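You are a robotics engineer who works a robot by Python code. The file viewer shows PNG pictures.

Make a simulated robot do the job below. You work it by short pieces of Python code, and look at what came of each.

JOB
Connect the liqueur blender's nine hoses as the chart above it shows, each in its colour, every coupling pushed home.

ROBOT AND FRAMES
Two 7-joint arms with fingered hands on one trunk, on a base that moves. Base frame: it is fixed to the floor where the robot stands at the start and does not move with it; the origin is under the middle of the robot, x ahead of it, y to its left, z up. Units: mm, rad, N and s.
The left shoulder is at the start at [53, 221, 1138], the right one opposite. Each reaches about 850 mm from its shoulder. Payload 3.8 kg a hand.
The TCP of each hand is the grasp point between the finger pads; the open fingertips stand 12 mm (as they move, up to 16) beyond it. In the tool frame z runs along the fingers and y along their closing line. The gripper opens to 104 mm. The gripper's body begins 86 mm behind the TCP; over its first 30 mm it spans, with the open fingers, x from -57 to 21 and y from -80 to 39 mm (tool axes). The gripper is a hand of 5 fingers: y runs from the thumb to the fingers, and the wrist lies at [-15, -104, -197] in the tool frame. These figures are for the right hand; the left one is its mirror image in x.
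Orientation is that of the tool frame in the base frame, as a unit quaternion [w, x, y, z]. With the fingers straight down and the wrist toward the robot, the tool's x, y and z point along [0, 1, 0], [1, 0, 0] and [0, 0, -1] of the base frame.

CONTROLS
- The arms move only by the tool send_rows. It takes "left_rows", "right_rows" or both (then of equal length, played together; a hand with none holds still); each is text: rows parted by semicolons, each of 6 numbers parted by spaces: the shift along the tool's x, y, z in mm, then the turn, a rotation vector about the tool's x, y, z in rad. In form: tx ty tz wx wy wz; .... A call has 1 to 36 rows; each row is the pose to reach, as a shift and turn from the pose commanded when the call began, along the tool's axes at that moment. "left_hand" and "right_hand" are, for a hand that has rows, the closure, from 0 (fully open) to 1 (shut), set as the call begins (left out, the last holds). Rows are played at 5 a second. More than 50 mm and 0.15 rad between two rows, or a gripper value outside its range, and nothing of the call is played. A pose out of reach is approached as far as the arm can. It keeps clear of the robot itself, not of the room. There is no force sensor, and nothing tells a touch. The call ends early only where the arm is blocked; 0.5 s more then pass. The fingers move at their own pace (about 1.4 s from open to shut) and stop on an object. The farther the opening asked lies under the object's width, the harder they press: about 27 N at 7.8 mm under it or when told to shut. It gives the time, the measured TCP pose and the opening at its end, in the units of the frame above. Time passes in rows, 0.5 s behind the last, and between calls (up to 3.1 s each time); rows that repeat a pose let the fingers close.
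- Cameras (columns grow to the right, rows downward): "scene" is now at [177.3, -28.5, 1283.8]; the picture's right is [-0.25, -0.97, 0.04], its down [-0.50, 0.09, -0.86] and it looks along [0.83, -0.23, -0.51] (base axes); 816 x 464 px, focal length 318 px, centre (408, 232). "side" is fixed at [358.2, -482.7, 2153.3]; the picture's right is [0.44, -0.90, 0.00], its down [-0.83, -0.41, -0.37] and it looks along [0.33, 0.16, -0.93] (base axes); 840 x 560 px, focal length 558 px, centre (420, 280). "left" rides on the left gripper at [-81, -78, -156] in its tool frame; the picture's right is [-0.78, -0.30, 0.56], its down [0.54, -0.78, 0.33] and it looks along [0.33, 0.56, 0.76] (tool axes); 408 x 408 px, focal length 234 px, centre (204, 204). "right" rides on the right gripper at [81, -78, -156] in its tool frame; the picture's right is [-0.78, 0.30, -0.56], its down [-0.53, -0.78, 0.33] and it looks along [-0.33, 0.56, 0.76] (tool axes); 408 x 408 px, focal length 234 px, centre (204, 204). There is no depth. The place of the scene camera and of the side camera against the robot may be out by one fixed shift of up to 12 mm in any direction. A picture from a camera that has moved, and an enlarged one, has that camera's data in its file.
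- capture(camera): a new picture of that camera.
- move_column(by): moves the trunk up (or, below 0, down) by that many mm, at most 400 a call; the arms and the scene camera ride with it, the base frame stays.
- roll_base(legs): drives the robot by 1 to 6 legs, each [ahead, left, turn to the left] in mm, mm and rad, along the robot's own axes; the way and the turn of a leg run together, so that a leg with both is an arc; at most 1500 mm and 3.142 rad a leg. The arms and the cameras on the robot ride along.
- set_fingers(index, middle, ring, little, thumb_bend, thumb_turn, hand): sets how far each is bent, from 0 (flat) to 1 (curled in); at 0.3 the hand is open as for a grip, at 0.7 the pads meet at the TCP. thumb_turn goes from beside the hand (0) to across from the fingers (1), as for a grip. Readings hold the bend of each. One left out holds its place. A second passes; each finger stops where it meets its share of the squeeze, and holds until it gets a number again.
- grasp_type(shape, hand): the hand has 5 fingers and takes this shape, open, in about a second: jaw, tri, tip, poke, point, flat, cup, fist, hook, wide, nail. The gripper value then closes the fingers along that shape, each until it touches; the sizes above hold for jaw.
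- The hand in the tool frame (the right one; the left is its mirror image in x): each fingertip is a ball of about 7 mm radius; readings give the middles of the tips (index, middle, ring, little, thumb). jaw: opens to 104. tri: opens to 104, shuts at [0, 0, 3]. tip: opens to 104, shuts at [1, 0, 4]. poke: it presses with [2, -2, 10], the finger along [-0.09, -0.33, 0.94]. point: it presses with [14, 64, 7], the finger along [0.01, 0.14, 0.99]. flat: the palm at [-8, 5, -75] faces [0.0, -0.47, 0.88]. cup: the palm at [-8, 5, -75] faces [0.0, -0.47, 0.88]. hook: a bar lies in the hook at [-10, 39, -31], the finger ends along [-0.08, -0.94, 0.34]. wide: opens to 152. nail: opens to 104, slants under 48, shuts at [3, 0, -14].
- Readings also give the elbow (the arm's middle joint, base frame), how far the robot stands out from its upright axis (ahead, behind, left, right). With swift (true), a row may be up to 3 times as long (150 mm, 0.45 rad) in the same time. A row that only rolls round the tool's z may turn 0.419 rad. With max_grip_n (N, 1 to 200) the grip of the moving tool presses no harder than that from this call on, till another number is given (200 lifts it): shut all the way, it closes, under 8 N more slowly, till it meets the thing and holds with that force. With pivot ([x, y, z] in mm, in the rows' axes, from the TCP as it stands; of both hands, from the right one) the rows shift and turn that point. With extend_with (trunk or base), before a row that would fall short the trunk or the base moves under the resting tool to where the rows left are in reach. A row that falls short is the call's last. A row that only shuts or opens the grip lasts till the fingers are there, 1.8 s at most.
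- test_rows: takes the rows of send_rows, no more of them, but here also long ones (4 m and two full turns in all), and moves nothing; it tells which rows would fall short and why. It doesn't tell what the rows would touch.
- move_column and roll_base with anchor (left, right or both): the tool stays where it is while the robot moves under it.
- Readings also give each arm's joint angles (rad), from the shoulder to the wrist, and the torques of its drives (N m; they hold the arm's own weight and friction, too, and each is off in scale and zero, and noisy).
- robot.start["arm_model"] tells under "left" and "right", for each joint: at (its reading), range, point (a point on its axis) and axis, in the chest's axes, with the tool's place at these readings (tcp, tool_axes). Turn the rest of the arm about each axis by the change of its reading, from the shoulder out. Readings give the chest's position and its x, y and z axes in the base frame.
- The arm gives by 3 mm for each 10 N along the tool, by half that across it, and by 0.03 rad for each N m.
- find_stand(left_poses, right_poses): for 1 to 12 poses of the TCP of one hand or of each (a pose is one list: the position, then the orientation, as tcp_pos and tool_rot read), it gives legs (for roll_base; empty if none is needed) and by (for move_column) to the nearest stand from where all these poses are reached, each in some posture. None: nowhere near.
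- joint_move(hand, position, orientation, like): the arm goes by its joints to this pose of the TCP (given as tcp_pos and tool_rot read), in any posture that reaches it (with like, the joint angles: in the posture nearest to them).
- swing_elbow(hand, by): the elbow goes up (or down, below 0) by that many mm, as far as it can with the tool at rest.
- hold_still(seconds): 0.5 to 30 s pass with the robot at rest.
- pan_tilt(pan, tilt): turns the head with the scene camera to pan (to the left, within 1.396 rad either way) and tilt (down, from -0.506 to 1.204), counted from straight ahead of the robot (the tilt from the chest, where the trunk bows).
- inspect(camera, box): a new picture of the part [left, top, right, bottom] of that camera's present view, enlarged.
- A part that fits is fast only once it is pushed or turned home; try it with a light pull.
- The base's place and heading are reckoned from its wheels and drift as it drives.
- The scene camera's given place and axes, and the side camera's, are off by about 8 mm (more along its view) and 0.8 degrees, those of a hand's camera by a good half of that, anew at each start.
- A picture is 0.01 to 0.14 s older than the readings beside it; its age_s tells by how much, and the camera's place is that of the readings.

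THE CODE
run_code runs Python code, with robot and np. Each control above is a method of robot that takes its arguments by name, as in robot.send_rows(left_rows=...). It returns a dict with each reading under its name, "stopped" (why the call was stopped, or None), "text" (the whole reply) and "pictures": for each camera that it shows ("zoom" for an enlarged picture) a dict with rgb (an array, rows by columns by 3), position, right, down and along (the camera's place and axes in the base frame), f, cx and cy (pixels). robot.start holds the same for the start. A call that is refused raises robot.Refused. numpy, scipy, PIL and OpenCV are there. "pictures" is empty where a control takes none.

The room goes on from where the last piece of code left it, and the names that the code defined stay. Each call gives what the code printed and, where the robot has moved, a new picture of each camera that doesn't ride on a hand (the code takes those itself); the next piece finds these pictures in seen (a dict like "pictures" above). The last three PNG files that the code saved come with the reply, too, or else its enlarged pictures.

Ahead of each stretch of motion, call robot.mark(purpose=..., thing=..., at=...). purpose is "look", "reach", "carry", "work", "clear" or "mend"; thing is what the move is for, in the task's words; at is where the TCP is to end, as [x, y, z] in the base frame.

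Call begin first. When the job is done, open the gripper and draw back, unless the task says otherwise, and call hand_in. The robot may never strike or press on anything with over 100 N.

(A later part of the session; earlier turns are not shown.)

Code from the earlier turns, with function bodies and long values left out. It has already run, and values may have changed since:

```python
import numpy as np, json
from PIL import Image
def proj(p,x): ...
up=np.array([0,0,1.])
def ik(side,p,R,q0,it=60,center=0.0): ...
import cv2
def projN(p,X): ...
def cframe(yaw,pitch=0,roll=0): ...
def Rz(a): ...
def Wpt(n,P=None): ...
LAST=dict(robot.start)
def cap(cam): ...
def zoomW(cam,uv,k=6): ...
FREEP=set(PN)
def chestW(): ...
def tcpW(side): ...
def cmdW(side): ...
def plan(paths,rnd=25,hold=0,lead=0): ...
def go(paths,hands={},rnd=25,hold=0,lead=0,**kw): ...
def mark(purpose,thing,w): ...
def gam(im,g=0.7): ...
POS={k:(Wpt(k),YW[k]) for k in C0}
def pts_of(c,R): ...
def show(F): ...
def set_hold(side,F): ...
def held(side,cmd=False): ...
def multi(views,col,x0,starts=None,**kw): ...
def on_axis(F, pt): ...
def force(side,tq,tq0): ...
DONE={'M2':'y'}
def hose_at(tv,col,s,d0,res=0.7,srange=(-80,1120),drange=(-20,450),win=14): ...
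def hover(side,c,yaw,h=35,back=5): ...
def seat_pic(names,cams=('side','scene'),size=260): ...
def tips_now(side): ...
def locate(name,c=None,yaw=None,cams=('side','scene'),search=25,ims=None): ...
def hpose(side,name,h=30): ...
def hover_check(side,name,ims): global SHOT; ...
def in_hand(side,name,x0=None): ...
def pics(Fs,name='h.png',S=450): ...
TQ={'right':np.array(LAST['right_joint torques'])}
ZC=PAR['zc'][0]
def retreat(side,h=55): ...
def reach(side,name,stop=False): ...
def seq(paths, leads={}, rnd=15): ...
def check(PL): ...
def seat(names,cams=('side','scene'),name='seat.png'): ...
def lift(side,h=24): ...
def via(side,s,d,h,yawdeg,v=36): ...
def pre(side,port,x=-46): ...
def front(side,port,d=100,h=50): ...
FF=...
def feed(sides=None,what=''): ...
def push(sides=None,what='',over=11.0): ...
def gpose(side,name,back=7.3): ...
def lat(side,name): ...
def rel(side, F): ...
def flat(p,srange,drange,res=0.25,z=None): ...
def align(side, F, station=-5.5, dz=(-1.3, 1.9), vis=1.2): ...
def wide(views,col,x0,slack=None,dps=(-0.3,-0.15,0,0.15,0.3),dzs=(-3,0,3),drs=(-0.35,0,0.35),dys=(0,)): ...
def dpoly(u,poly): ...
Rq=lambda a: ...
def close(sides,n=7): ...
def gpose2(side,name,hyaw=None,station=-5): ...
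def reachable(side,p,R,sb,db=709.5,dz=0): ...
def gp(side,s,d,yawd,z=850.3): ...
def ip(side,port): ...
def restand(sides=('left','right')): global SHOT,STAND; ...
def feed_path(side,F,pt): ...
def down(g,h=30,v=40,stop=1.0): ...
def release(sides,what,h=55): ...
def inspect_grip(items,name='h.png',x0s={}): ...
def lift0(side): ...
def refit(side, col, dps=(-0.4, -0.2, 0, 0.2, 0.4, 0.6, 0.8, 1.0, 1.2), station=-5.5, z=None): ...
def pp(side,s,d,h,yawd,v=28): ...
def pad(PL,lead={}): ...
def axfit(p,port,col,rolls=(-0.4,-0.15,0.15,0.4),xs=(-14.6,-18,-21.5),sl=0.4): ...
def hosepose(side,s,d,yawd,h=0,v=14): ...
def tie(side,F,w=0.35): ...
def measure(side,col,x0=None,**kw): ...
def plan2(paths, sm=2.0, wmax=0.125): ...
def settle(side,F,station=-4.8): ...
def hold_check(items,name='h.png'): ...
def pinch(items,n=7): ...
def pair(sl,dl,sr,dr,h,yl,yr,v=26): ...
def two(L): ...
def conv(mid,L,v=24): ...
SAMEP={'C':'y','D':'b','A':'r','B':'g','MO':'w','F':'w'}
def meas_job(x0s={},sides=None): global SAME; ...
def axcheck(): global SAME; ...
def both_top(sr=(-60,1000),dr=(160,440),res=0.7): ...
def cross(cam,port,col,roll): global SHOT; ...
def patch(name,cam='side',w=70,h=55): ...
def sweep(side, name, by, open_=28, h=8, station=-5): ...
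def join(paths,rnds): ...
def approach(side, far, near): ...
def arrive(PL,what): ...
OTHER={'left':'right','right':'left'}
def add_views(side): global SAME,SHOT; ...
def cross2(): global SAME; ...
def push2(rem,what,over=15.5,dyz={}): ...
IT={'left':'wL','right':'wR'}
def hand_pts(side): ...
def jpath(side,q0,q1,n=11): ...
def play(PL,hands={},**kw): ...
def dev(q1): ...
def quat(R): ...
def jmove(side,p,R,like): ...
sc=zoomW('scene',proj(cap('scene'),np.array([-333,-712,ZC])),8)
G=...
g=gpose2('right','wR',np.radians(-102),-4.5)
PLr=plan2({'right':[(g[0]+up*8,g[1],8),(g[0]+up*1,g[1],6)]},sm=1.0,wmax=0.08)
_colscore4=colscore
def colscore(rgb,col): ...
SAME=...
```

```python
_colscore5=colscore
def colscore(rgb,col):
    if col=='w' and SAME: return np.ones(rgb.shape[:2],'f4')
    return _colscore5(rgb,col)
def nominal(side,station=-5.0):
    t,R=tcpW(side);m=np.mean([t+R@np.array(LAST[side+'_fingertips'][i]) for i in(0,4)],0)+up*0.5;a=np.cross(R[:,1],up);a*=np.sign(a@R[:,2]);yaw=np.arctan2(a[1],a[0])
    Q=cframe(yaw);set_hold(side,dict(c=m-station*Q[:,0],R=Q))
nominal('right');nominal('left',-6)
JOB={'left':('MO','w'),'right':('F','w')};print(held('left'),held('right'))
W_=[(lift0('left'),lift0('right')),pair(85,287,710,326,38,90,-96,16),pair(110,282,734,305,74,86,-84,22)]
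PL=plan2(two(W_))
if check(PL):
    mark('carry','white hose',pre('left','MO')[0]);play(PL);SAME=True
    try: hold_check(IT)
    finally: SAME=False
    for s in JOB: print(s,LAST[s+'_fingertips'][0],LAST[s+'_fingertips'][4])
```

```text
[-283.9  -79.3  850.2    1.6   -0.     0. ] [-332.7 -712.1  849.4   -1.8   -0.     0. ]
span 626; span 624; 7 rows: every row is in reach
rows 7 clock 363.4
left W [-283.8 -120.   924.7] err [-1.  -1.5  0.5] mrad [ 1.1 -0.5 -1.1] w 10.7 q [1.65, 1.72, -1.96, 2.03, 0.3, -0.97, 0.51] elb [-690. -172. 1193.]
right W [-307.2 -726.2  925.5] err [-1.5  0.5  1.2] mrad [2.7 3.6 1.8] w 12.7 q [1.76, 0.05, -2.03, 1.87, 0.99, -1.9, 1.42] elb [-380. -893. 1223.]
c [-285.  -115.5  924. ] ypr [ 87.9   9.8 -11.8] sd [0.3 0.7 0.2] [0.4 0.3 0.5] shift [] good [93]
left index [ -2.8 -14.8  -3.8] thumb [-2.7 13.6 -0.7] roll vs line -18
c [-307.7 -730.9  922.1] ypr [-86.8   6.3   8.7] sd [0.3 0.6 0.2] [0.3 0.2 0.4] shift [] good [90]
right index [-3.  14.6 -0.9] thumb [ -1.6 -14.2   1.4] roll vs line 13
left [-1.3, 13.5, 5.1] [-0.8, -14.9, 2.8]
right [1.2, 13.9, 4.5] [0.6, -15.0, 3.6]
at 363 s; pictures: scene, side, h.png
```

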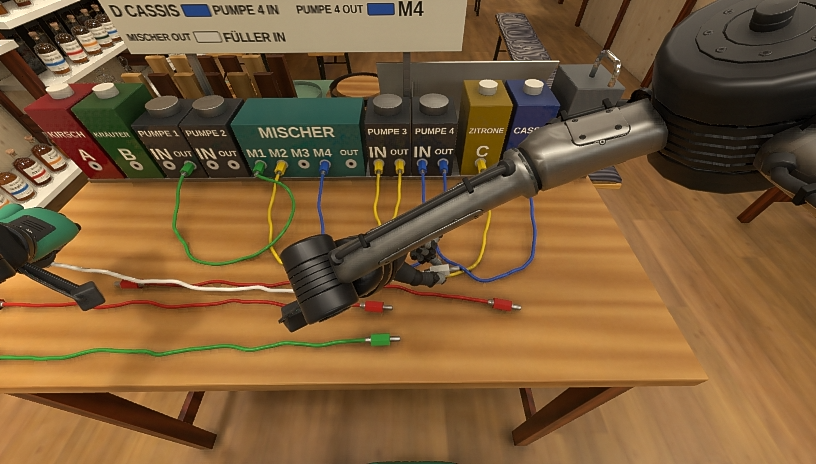

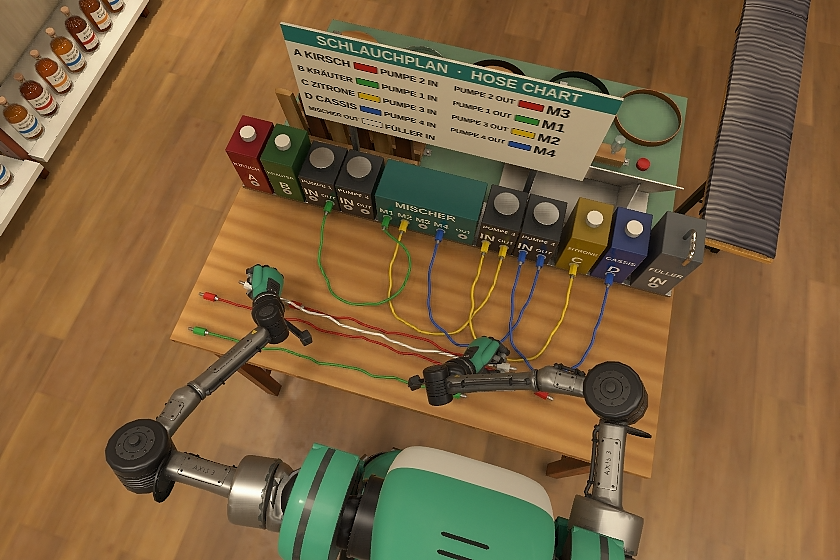

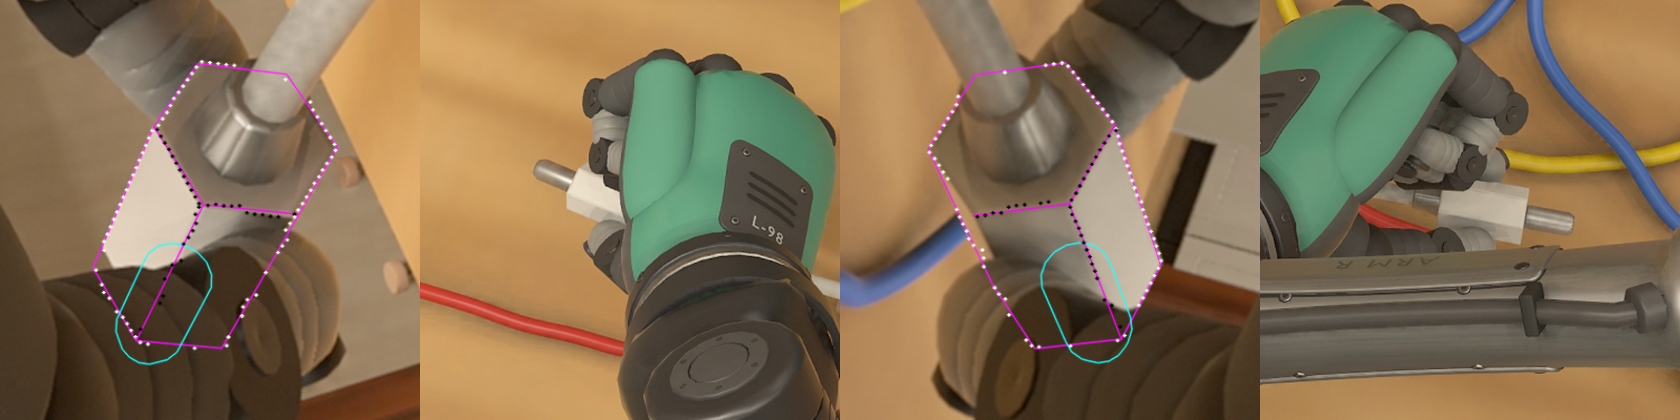

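```python
sl,sr=-Wpt('MO')[1],-Wpt('F')[1];mid=(sl+sr)/2
W_=[pair(290,235,906,245,92,80,-78,36),pair(mid-308,150,mid+308,150,86,72,-72,36)]+conv(mid,[(290,112,66,52),(262,82,54,26),(mid-sl,62,46,3)])+[(pre('left','MO'),pre('right','F'))]
arrive(plan2(two(W_)),'white hose')
```

```text
span 616; span 616; span 580; span 524; span 479; 23 rows: every row is in reach
rows 23 clock 368.5
left W [ -49.9 -562.5  890.7] err [ 0.6 -0.4  0.3] mrad [ 1.3 -0.7 -0.2] w 12.5 q [1.82, 0.56, -2.37, 1.37, 0.59, 0.15, 0.12] elb [-415. -326. 1227.]
right W [  -49.9 -1038.    891.3] err [ 0.8  1.3 -1.8] mrad [-5.7 -6.7 -0.8] w 11.7 q [1.7, 0.88, -2.27, 1.01, 0.09, 0.69, 0.33] elb [ -473. -1114.  1195.]
left [-0.9, 14.0, 3.6] [-0.7, -13.5, 3.0]
right [1.2, 13.9, 4.5] [0.4, -14.6, 3.1]
left 1 c [ -45.7 -560.9  890.7] ypr [  4.2  11.  -23.1] sd [0.7 0.3 0.2] [0.3 0.3 0.6] shift [] good [82]
   tied by [ 1.3 -0.6 -0.4] left index [ -5.6 -14.7  -2.3] thumb [-2.7 12.7 -1. ] roll vs line -26
   with side c [ -43.3 -562.2  889.8] ypr [  3.5  10.5 -24.1] sd [0.3 0.2 0.1] [0.2 0.3 0.5] shift [ 0.2 -0. ] good [76, 43]
   MO centre-port [-43.3  -1.4  -0.9] nose [-17.8   0.2   3.9] on axis [-46.3   0.   -0.1]
right 0 c [  -48.7 -1040.4   889.4] ypr [-9.8 10.7 25.1] sd [0.6 0.3 0.1] [0.3 0.2 0.5] shift [] good [100]
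   tied by [ 0.7  0.3 -0.2] right index [-3.2 15.7 -2. ] thumb [  3.  -12.1  -0.2] roll vs line 29
   with side c [  -47.  -1039.1   888.7] ypr [-8.3 10.1 24.5] sd [0.3 0.1 0.1] [0.2 0.2 0.4] shift [-0.1 -0.1] good [95, 61]
   F centre-port [-47.    0.8  -2. ] nose [-21.7  -2.9   2.6] on axis [-50.1  -0.7  -1.1]
at 374 s; pictures: scene, side, side_left.png, side_right.png, h.png
```

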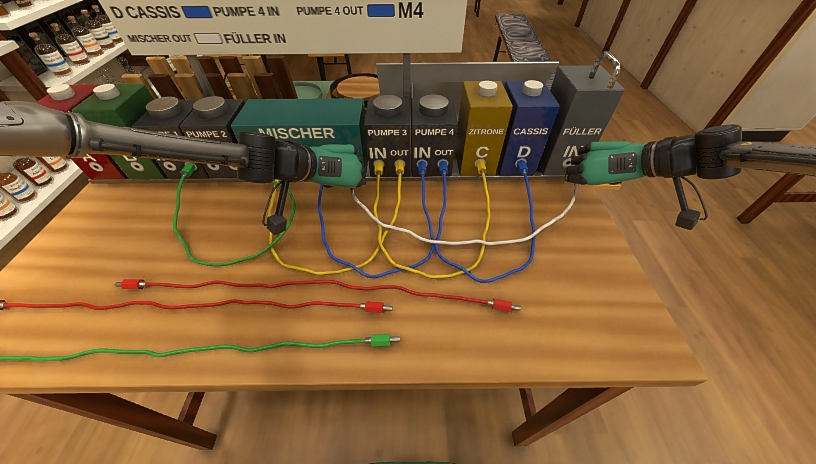

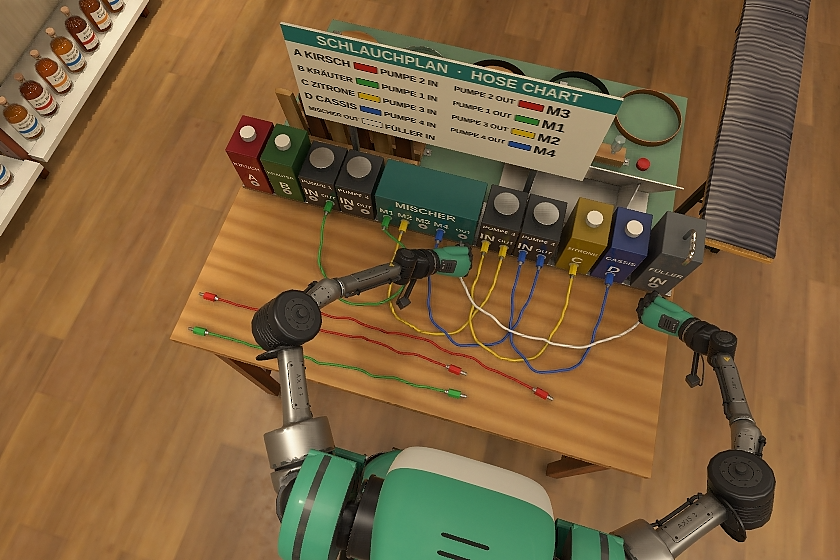

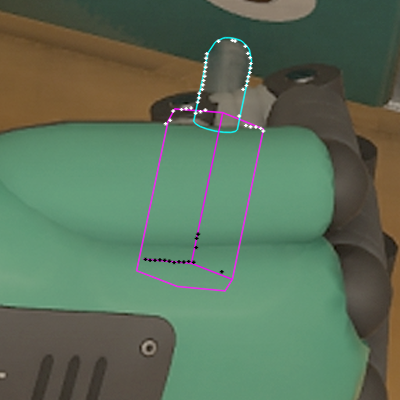

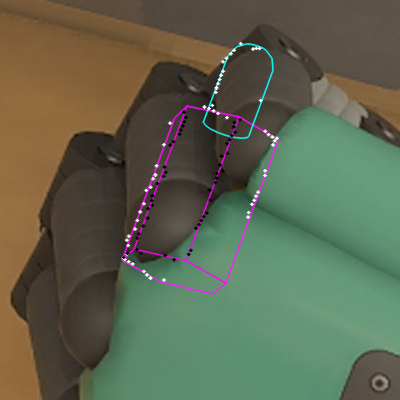

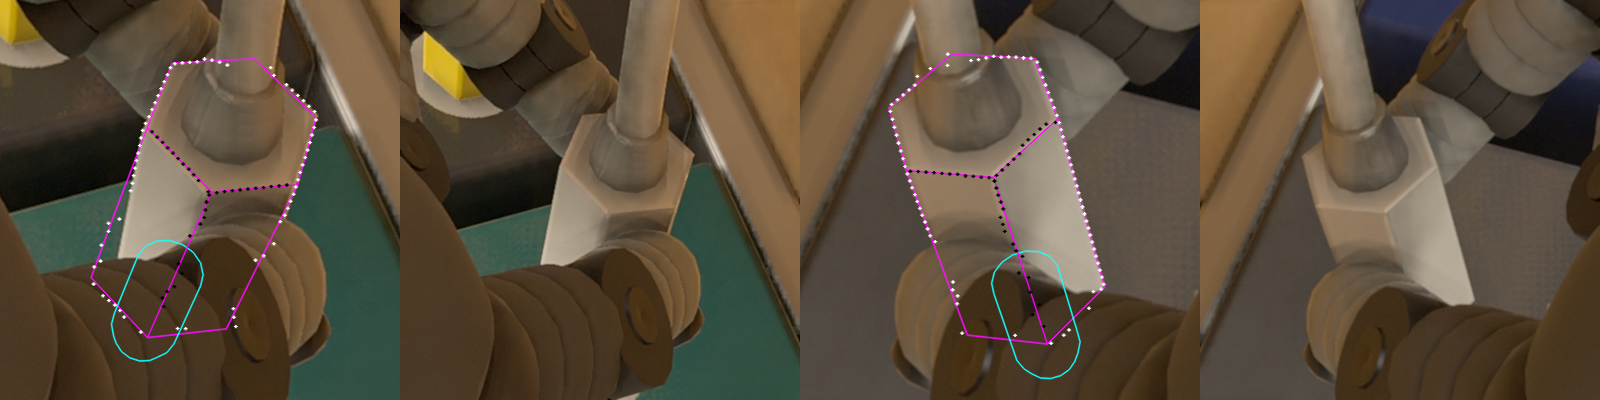

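```python
WTH={}
def white_mask(p,c):
    x=cv2.GaussianBlur(p['rgb'].astype('f4'),(0,0),1.0);return x
for s in JOB:
    z=FF[s]['z']['rgb'];print(s,[z[v-2:v+3,u-2:u+3].reshape(-1,3).mean(0).round().tolist() for u,v in[(150,240),(215,205),(170,170),(260,170),(250,250),(100,240),(330,220),(60,260)]])
ims=[]
for s in JOB:
    o=OTHER[s];zo=zoomW(o,proj(cap(o),FF[s]['c']+[12,0,0]),6);ims+=[gam(FF[s]['z']['rgb']),gam(zo['rgb'])]
Image.fromarray(np.hstack(ims)).save('h.png')
```

```text
left [[149.0, 138.0, 116.0], [104.0, 79.0, 54.0], [126.0, 96.0, 67.0], [84.0, 59.0, 36.0], [74.0, 54.0, 34.0], [32.0, 59.0, 45.0], [24.0, 43.0, 31.0], [51.0, 32.0, 16.0]]
right [[114.0, 88.0, 62.0], [123.0, 110.0, 91.0], [69.0, 58.0, 44.0], [80.0, 74.0, 63.0], [156.0, 143.0, 123.0], [47.0, 40.0, 33.0], [65.0, 53.0, 41.0], [47.0, 39.0, 32.0]]
at 374 s; pictures: h.png
```

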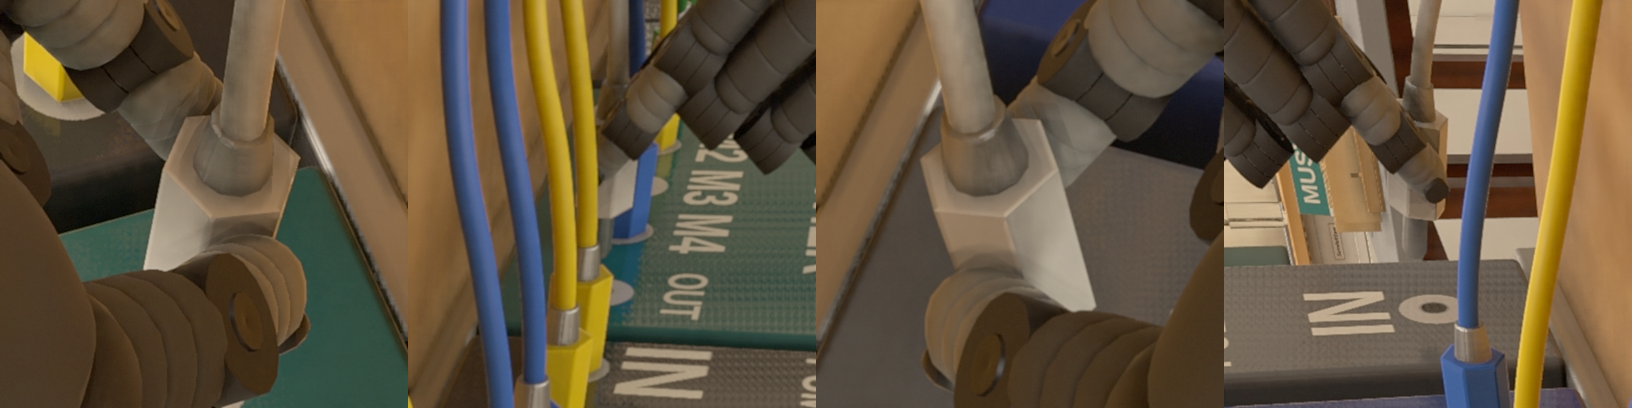

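```python
WHAND=True;WTH=80
def colscore(rgb,col):
    if col=='w' and WHAND:
        if rgb.shape[0]!=408: return np.zeros(rgb.shape[:2],'f4')
        return np.clip((rgb[...,0].astype('f4')-WTH+8)/16,0,1)
    return _colscore5(rgb,col)
SAMEP.pop('MO');SAMEP.pop('F')
x0=FF['left']['x'].copy();x0[3]=np.radians(9)
meas_job({'left':x0,'right':FF['right']['x']})
```

```text
left 1 c [ -43.9 -561.1  888.7] ypr [  6.5   2.2 -24.3] sd [1.2 0.8 0.5] [1.  0.6 1.2] shift [] good [57]
   tied by [ 0.9 -0.4 -0.2] left index [ -7.1 -14.2  -1.2] thumb [-3.3 13.   0.4] roll vs line -28
   with side c [ -41.  -563.   887.6] ypr [  5.5   1.9 -21.4] sd [0.3 0.2 0.1] [0.4 0.4 0.5] shift [-0.  -0.2] good [66, 25]
   MO centre-port [-41.   -2.2  -3.1] nose [-15.1   0.3  -2.2] on axis [-47.3   0.8  -1.2]
right 0 c [  -47.6 -1039.4   888.9] ypr [-8.1  9.8 24.9] sd [0.6 0.4 0.2] [0.5 0.3 0.5] shift [] good [81]
   tied by [ 0.  0. -0.] right index [-3.  15.  -1.7] thumb [  2.3 -13.    0.4] roll vs line 29
   with side c [  -47.4 -1039.2   888.8] ypr [-8.   9.8 24.9] sd [0.3 0.1 0.1] [0.3 0.3 0.5] shift [ 0.  -0.1] good [80, 11]
   F centre-port [-47.6   0.6  -1.9] nose [-22.2  -3.    2.6] on axis [-50.2  -0.7  -1.1]
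at 374 s; pictures: side_left.png, side_right.png, h.png
```

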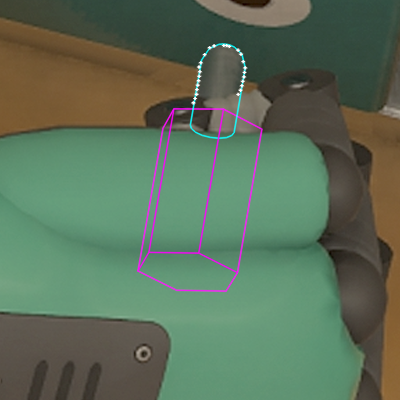

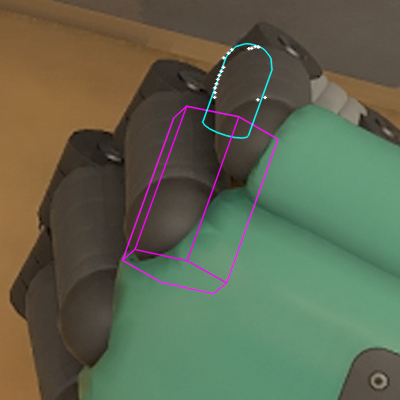

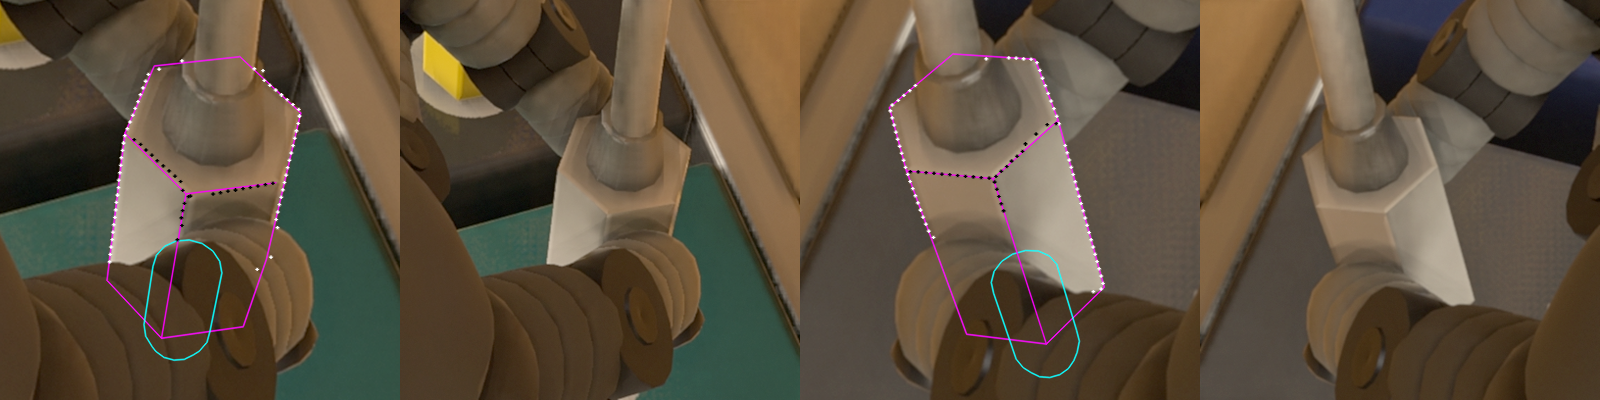

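```python
ims=[]
for s,(n,col) in JOB.items():
    o=OTHER[s];F=FF[s];zo=zoomW(o,proj(cap(o),F['c']+[20,0,0]),12);im=cv2.resize(gam(zo['rgb']),(816,816),interpolation=cv2.INTER_CUBIC)
    uv=projN(zo,pts_of(F['c'],F['R']))*2
    for P in(uv[:12],uv[12:]): cv2.polylines(im,[cv2.convexHull(P.astype('f4')).astype('i4')],True,(255,0,255),1,cv2.LINE_AA)
    ring=projN(zo,Wpt(n)+12.1*np.array([[0,np.cos(a),np.sin(a)] for a in np.linspace(0,6.28,40)]))*2;cv2.polylines(im,[ring.astype('i4')],True,(0,255,255),1,cv2.LINE_AA);ims.append(im)
Image.fromarray(np.hstack(ims)).save('h.png')
```

```text
at 374 s; pictures: h.png
```

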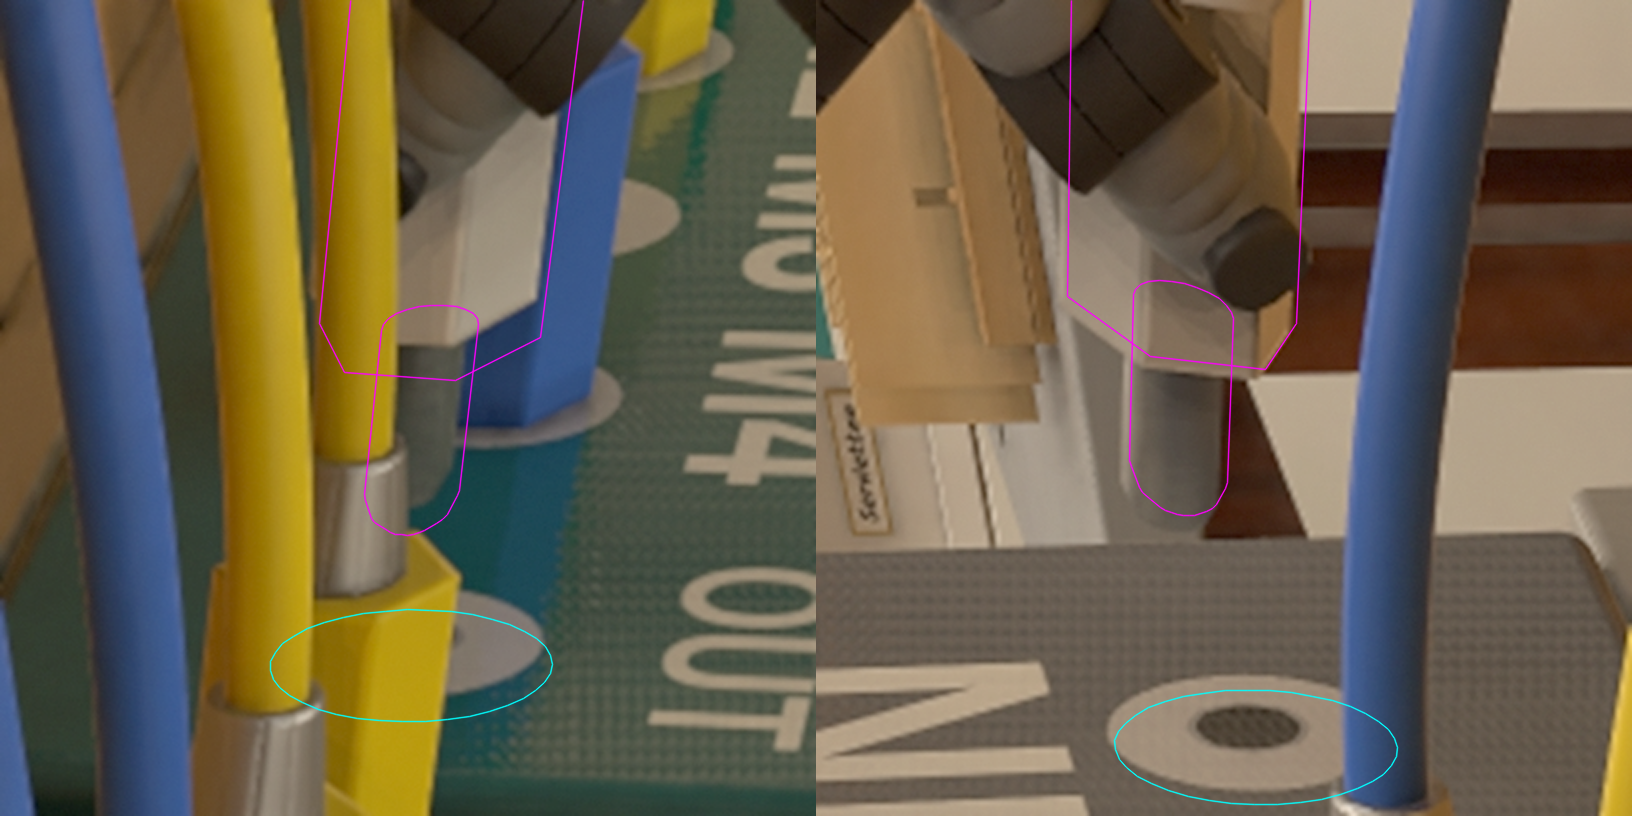

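```python
FF['right']['c'][0]+=1.2;set_hold('right',FF['right'])
feed(what='white hose couplings into MISCHER OUT and FÜLLER IN')
def overlay2(x=12):
    ims=[]
    for s,(n,col) in JOB.items():
        o=OTHER[s];F=FF[s];zo=zoomW(o,proj(cap(o),F['c']+[x,0,0]),8);im=cv2.resize(gam(zo['rgb']),(612,612),interpolation=cv2.INTER_CUBIC)
        uv=projN(zo,pts_of(F['c'],F['R']))*1.5
        for P in(uv[:12],uv[12:]): cv2.polylines(im,[cv2.convexHull(P.astype('f4')).astype('i4')],True,(255,0,255),1,cv2.LINE_AA)
        ring=projN(zo,Wpt(n)+12.1*np.array([[0,np.cos(a),np.sin(a)] for a in np.linspace(0,6.28,40)]))*1.5;cv2.polylines(im,[ring.astype('i4')],True,(0,255,255),1,cv2.LINE_AA);ims.append(im)
    Image.fromarray(np.hstack(ims)).save('h2.png')
overlay2()
```

```text
rows 10 clock 376.6
left W [ -35.4 -560.4  894.8] err [-2.5 -1.3  1.7] mrad [ 0.4  1.3 -0.3] w 12.5 q [1.82, 0.52, -2.38, 1.23, 0.38, 0.33, 0.3] elb [-410. -338. 1223.]
right W [  -27.6 -1039.9   894.5] err [-0.3  0.6 -0.4] mrad [ 0.8 -1.4 -6.2] w 13.7 q [1.55, 0.7, -2.16, 0.58, 0.06, 1.02, 0.32] elb [ -438. -1074.  1162.]
left [-0.9, 14.0, 3.6] [-0.7, -13.5, 3.0]
right [0.9, 13.0, 4.5] [2.2, -12.0, 2.1]
left 0 c [ -28.7 -560.5  890.4] ypr [  0.8  -1.1 -24.7] sd [0.8 0.7 0.3] [0.8 0.5 0.8] shift [] good [67]
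   tied by [ 0.3 -0.2 -0.1] left index [ -7.  -13.7   0.7] thumb [-3.3 13.5  2.5] roll vs line -29
   MO centre-port [-28.4   0.1  -0.4] nose [-2.4  0.5 -0.9] on axis [-28.5   0.2  -0.4]
right 0 c [  -26.4 -1039.9   892.2] ypr [ 0.7 -1.5 25.4] sd [0.5 0.5 0.2] [0.6 0.3 0.4] shift [] good [86]
   tied by [-0.2 -0.1  0.1] right index [-0.6 13.3 -2.1] thumb [  1.1 -11.7  -0.3] roll vs line 29
   F centre-port [-26.6  -0.1   1.6] nose [-0.6  0.2  0.9] on axis [-25.6   0.6   1.3]
at 377 s; pictures: scene, side, h.png, h2.png
```

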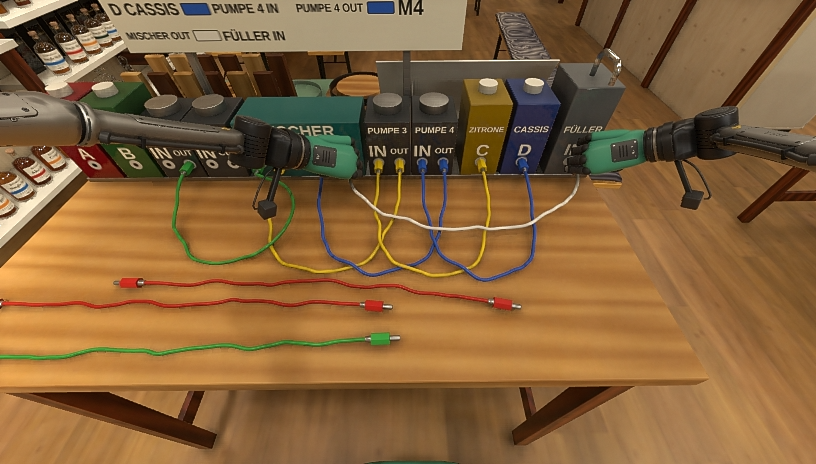

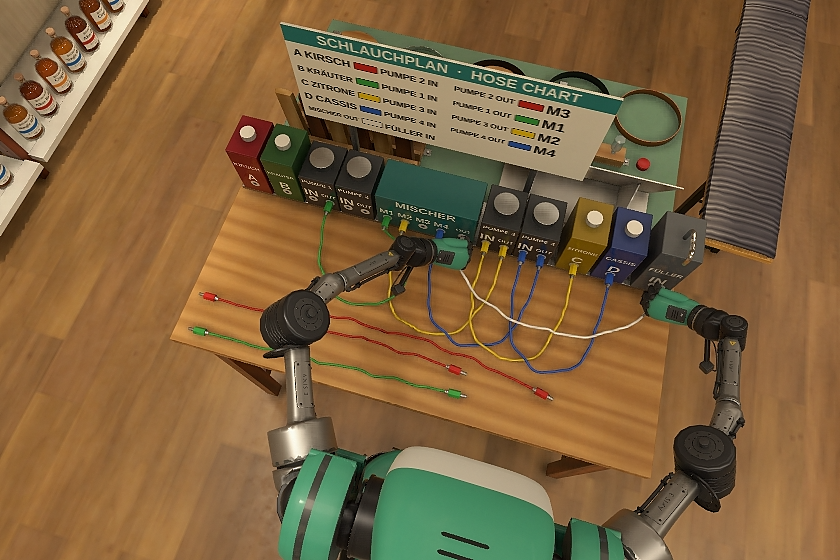

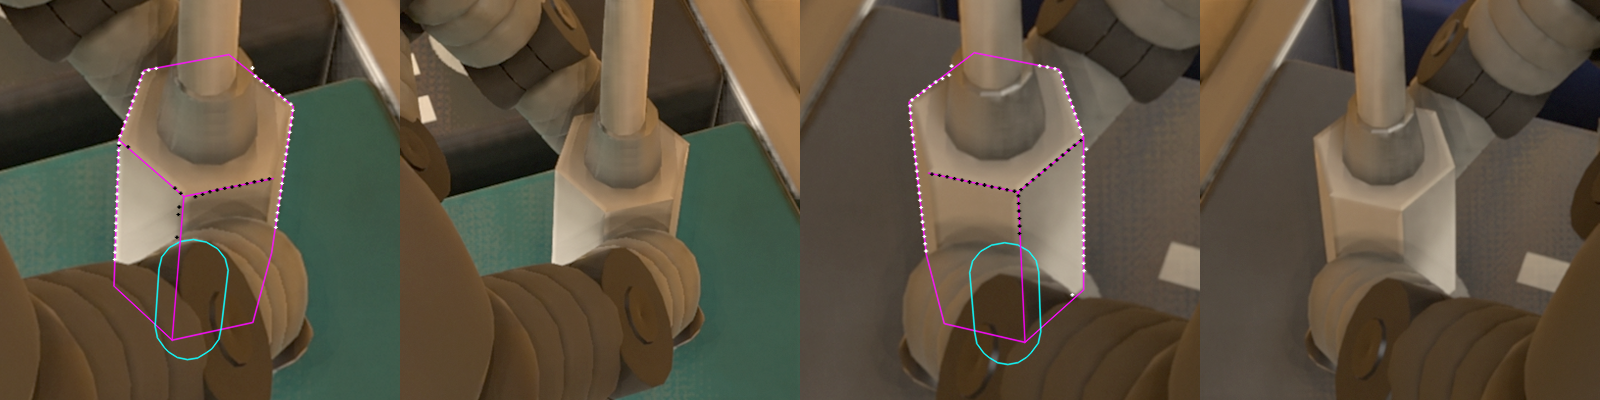

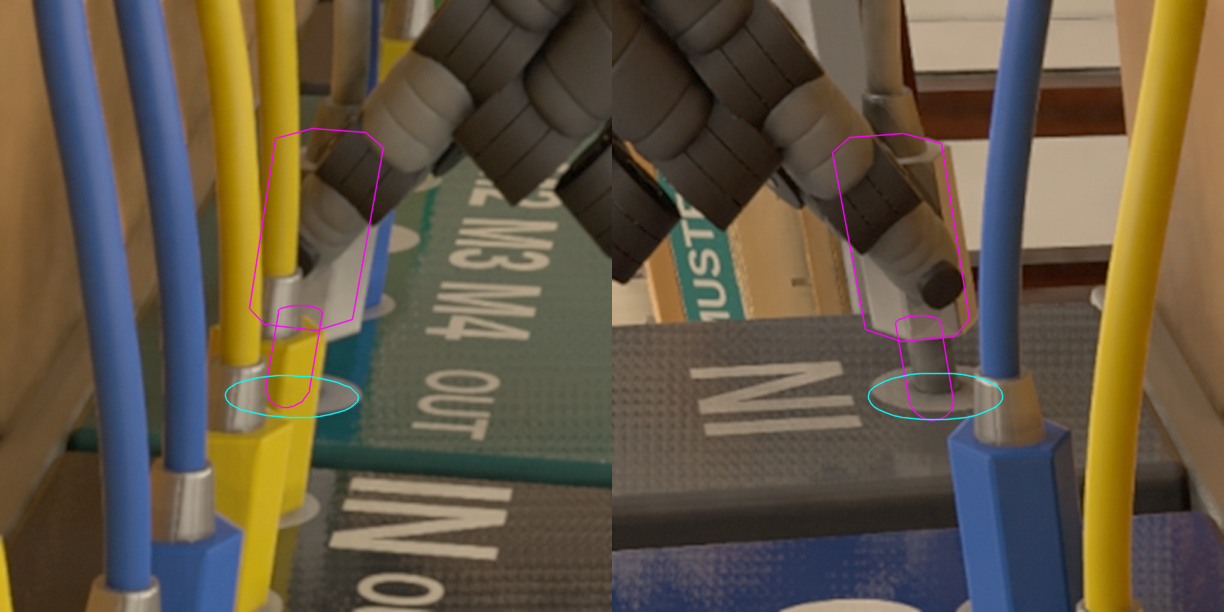

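```python
p,R=cmdW('right');check(plan({'right':[(p+[27,0,-1],R,4.5)]}))
c,Rc=chestW();q=np.array(LAST['right_joint angles'])
for dx in(12,20,27): q,e=ik('right',Rc.T@(p+[dx,0,0]-c),Rc.T@R,q);print(dx,q.round(2).tolist(),e)
```

```text
7 rows: right hand would fall short: row 4, 5, 6, 7 (row 4: the arm is stretched; short by 3.0 mm and 0.0 rad; the last pose is in reach with the trunk moved by -150.0 mm; with extend_with the robot looks for a place from which the rows are in reach)
12 [1.45, 0.55, -2.14, 0.27, 0.09, 1.17, 0.33] 0.0009215783915461924
20 [1.46, 0.54, -2.15, 0.28, 0.1, 1.15, 0.33] 0.02105208487386106
27 [1.52, 0.59, -2.23, 0.41, 0.17, 1.08, 0.31] 0.05020718765027749
at 377 s; pictures: scene, side
```

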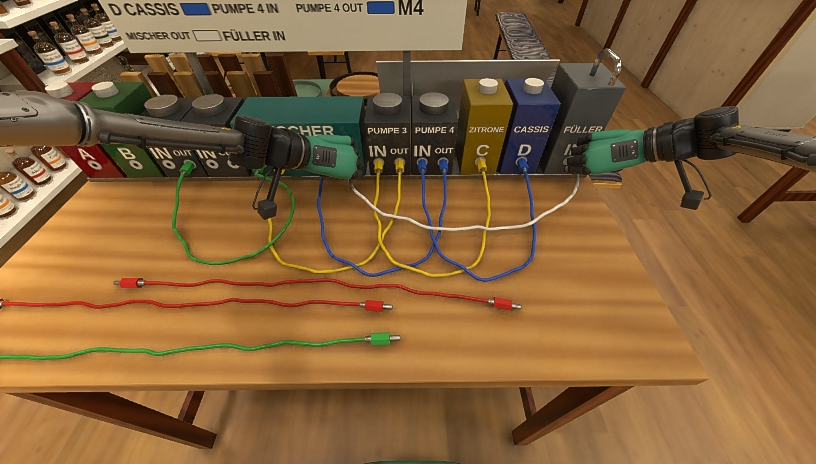

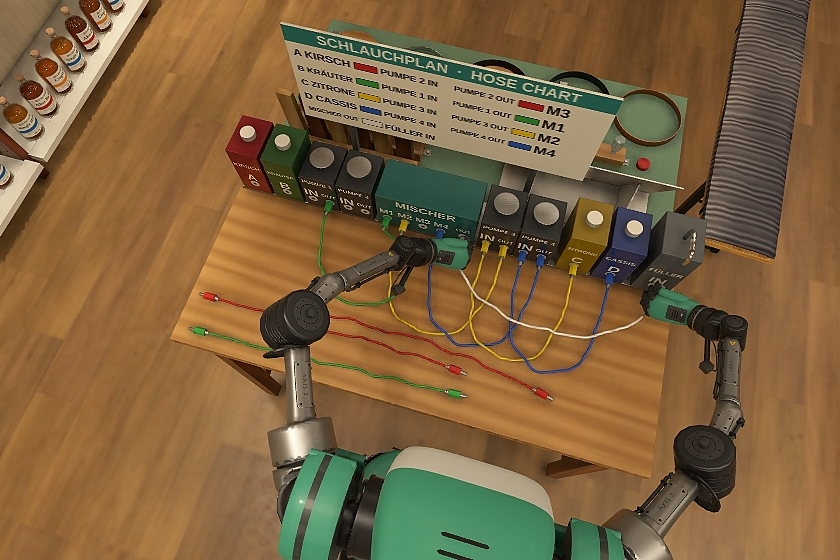

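```python
def hand_yaw(side): R=cmdW(side)[1];a=np.cross(R[:,1],up);a*=np.sign(a@R[:,2]);return np.arctan2(a[1],a[0])
def push3(what,over=14.5,sq=0.9,sides=None):
    ws={};back={}
    for s in sides or JOB:
        F=FF[s];pt=Wpt(JOB[s][0]);p,R=cmdW(s);e=tcpW(s)[0]-p;d=pt-F['c'];dx=-14.6-(F['c'][0]-pt[0])+0.5*e[0]
        l=np.array([0,np.clip(d[1],-2,2)*0.7,np.clip(d[2],-4,4)*0.7]);m=p+R@np.array([0,-0.5,3.3]);Q=Rz(-sq*hand_yaw(s));p=m+Q@(p-m);R=Q@R
        ws[s]=[(p+l+[3,0,0],R,3),(p+l+[dx+over,0,0],R,4.5)]
    PL=plan2(ws,sm=1.0,wmax=0.07);PL={s:[cmdW(s)]+L for s,L in PL.items()}
    if not check(PL): return
    s0=list(ws)[0];mark('work',what,ws[s0][-1][0]);play(PL,{s:1.0 for s in ws},max_grip_n=26)
    for s in ws:
        e=tcpW(s)[0]-cmdW(s)[0];p,R=cmdW(s);print(s,'force',force(s,LAST[s+'_joint torques'],TQ[s]),LAST[s+'_fingertips'][0],LAST[s+'_fingertips'][4]);back[s]=[(p+[min(e[0],0)-1.0,0,0],R,9)]
    go(back);x0={}
    for s in ws: x=held(s);x[:3]=Wpt(JOB[s][0])+[-15,0,0];x[3:5]=0;x0[s]=x
    meas_job(x0,list(ws))
print(np.degrees([hand_yaw(s) for s in JOB]));FF['left']['c'][0]+=1.0
push3('white hose couplings home in MISCHER OUT and FÜLLER IN');overlay2(5)
```

```text
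[-7.5 10.9]
10 rows: every row is in reach
rows 10 clock 379.1
left W [ -18.9 -561.6  894.9] err [-12.1  -2.1   1.6] mrad [-2.9  3.8 -5.7] w 11.1 q [1.79, 0.47, -2.38, 1.17, 0.42, 0.25, 0.36] elb [-403. -352. 1215.]
right W [  -13.4 -1039.    895.1] err [-12.4   1.    1.3] mrad [2.  2.1 9.3] w 10.0 q [1.57, 0.7, -2.16, 0.66, 0.06, 0.83, 0.42] elb [ -436. -1074.  1165.]
left force [28.8 -5.6 -6.3] [-1.9, 11.3, 3.5] [-4.2, -13.3, 1.7]
right force [18.8 -1.5  1.4] [1.4, 10.1, 4.0] [4.8, -11.0, 1.9]
rows 2 clock 380.1
left W [ -20.4 -560.8  895.6] err [-0.5 -1.3  2.3] mrad [-3.5 -5.2 -1.4] w 10.5 q [1.8, 0.5, -2.36, 1.23, 0.41, 0.21, 0.34] elb [-406. -341. 1221.]
right W [  -15.6 -1040.    893. ] err [-1.2 -0.1 -0.8] mrad [ 3.1 -1.8  1.1] w 9.8 q [1.6, 0.76, -2.16, 0.77, 0.05, 0.77, 0.41] elb [ -445. -1083.  1171.]
left 0 c [ -14.8 -559.9  891.7] ypr [  2.3  -2.1 -28.3] sd [1.3 0.9 0.6] [1.1 0.9 0.8] shift [] good [53]
   tied by [ 0.2 -0.1 -0.1] left index [ -3.9 -11.9  -0.1] thumb [-4.9 12.2  2.2] roll vs line 26
   MO centre-port [-14.6   0.8   0.9] nose [11.3  1.9 -0. ] on axis [-12.4  -0.2   0.3]
right 0 c [  -16.6 -1039.8   891.1] ypr [-1.4 -0.2 26.3] sd [0.7 0.5 0.2] [0.8 0.4 0.5] shift [] good [76]
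   tied by [-0.8 -0.4  0.2] right index [ 3.6 11.4 -1.6] thumb [  1.5 -10.8  -0.4] roll vs line 30
   F centre-port [-17.4  -0.2   0.6] nose [ 8.6 -0.8  0.5] on axis [-16.5   0.2   0.3]
at 380 s; pictures: scene, side, h.png, h2.png
```

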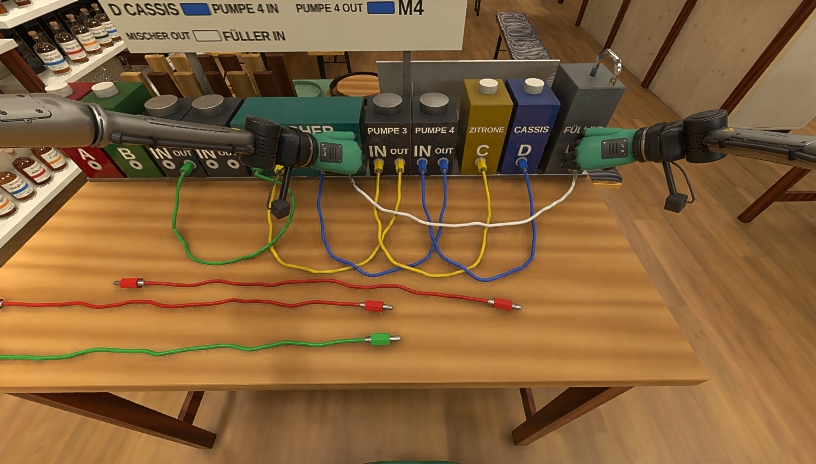

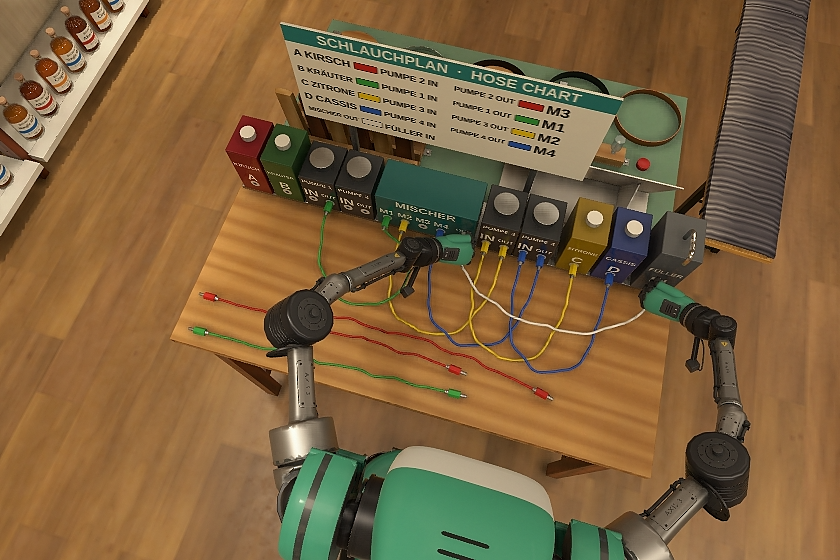

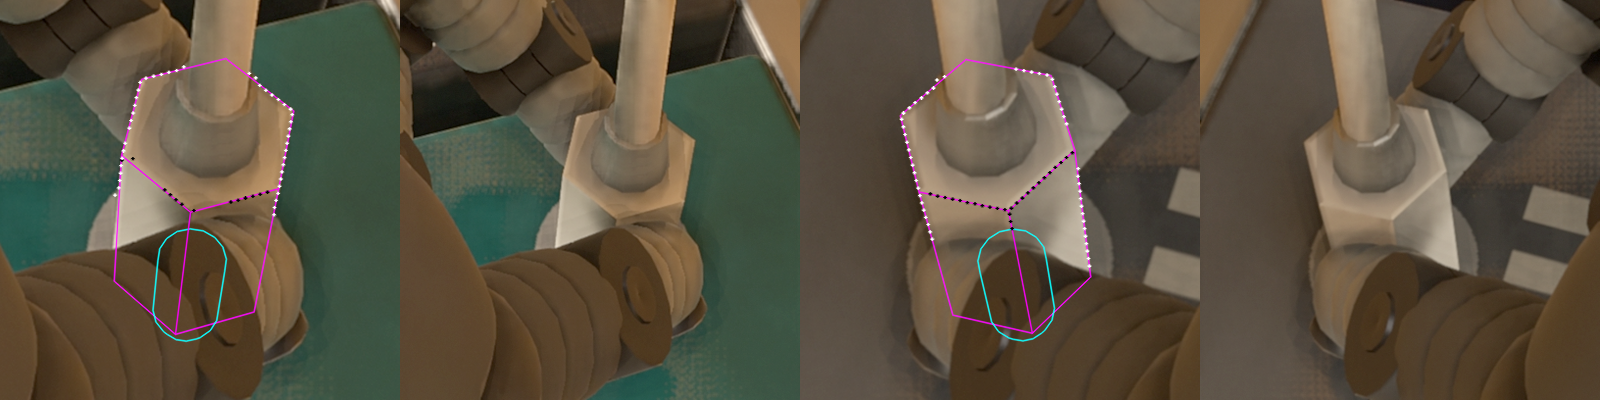

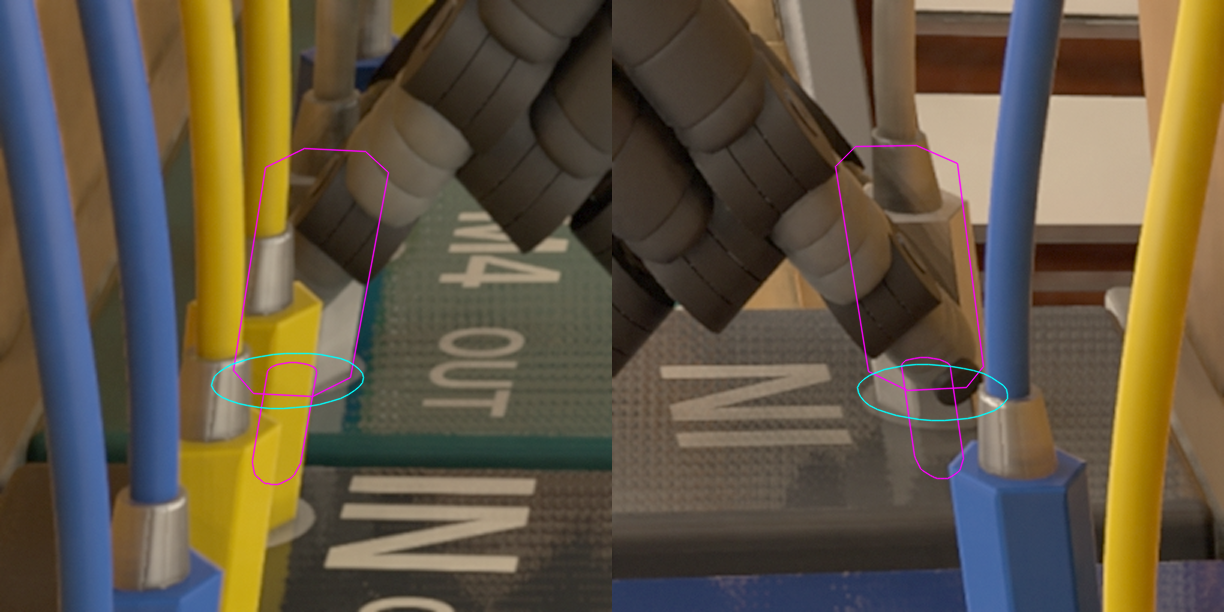

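```python
for n in('MO','F'): DONE[n]='w';FREEP.discard(n)
WHAND=False
release(['left','right'],'white hose couplings',h=62)
o=seat(['1O','M1','M4','3I','4I','4O','C','D'][:7],name='seat.png')
def ray(p,uv): d=p['along']+p['right']*(uv[0]-p['cx'])/p['f']+p['down']*(uv[1]-p['cy'])/p['f'];return d/np.linalg.norm(d)
Image.fromarray(np.hstack([gam(zoomW(cam,proj(cap(cam),Wpt(n)+[-15,0,0]),k)['rgb'][:464,200:620]) for n in('MO','F') for cam,k in(('side',14),('scene',10))])).save('h.png')
```

```text
rows 8 clock 383.7
left W [ -84.7 -545.   956.7] err [ 0.1 -0.5  1.4] mrad [1.  0.4 1. ] w 27.4 q [2.08, 0.7, -2.41, 1.74, 0.46, -0.19, 0.4] elb [-448. -291. 1278.]
right W [  -78.8 -1055.7   956.3] err [ 0.6 -0.8  0.5] mrad [0.2 1.7 0.3] w 27.8 q [1.97, 1.14, -2.28, 1.44, -0.43, 0.39, 0.91] elb [ -537. -1161.  1231.]
{('1O', 'side'): (-14.2, 148), ('M1', 'side'): (-14.3, 145), ('M4', 'side'): (-14.5, 125), ('3I', 'side'): (-14.9, 140), ('4I', 'side'): (-14.6, 127), ('4O', 'side'): (-14.5, 145), ('C', 'side'): (-14.5, 100), ('1O', 'scene'): (-14.2, 151), ('M1', 'scene'): (-14.1, 91), ('M4', 'scene'): (-14.6, 74), ('3I', 'scene'): (-15.0, 120), ('4I', 'scene'): (-14.9, 122), ('4O', 'scene'): (-14.9, 104), ('C', 'scene'): (-14.4, 81)}
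at 384 s; pictures: scene, side, seat.png, h.png
```

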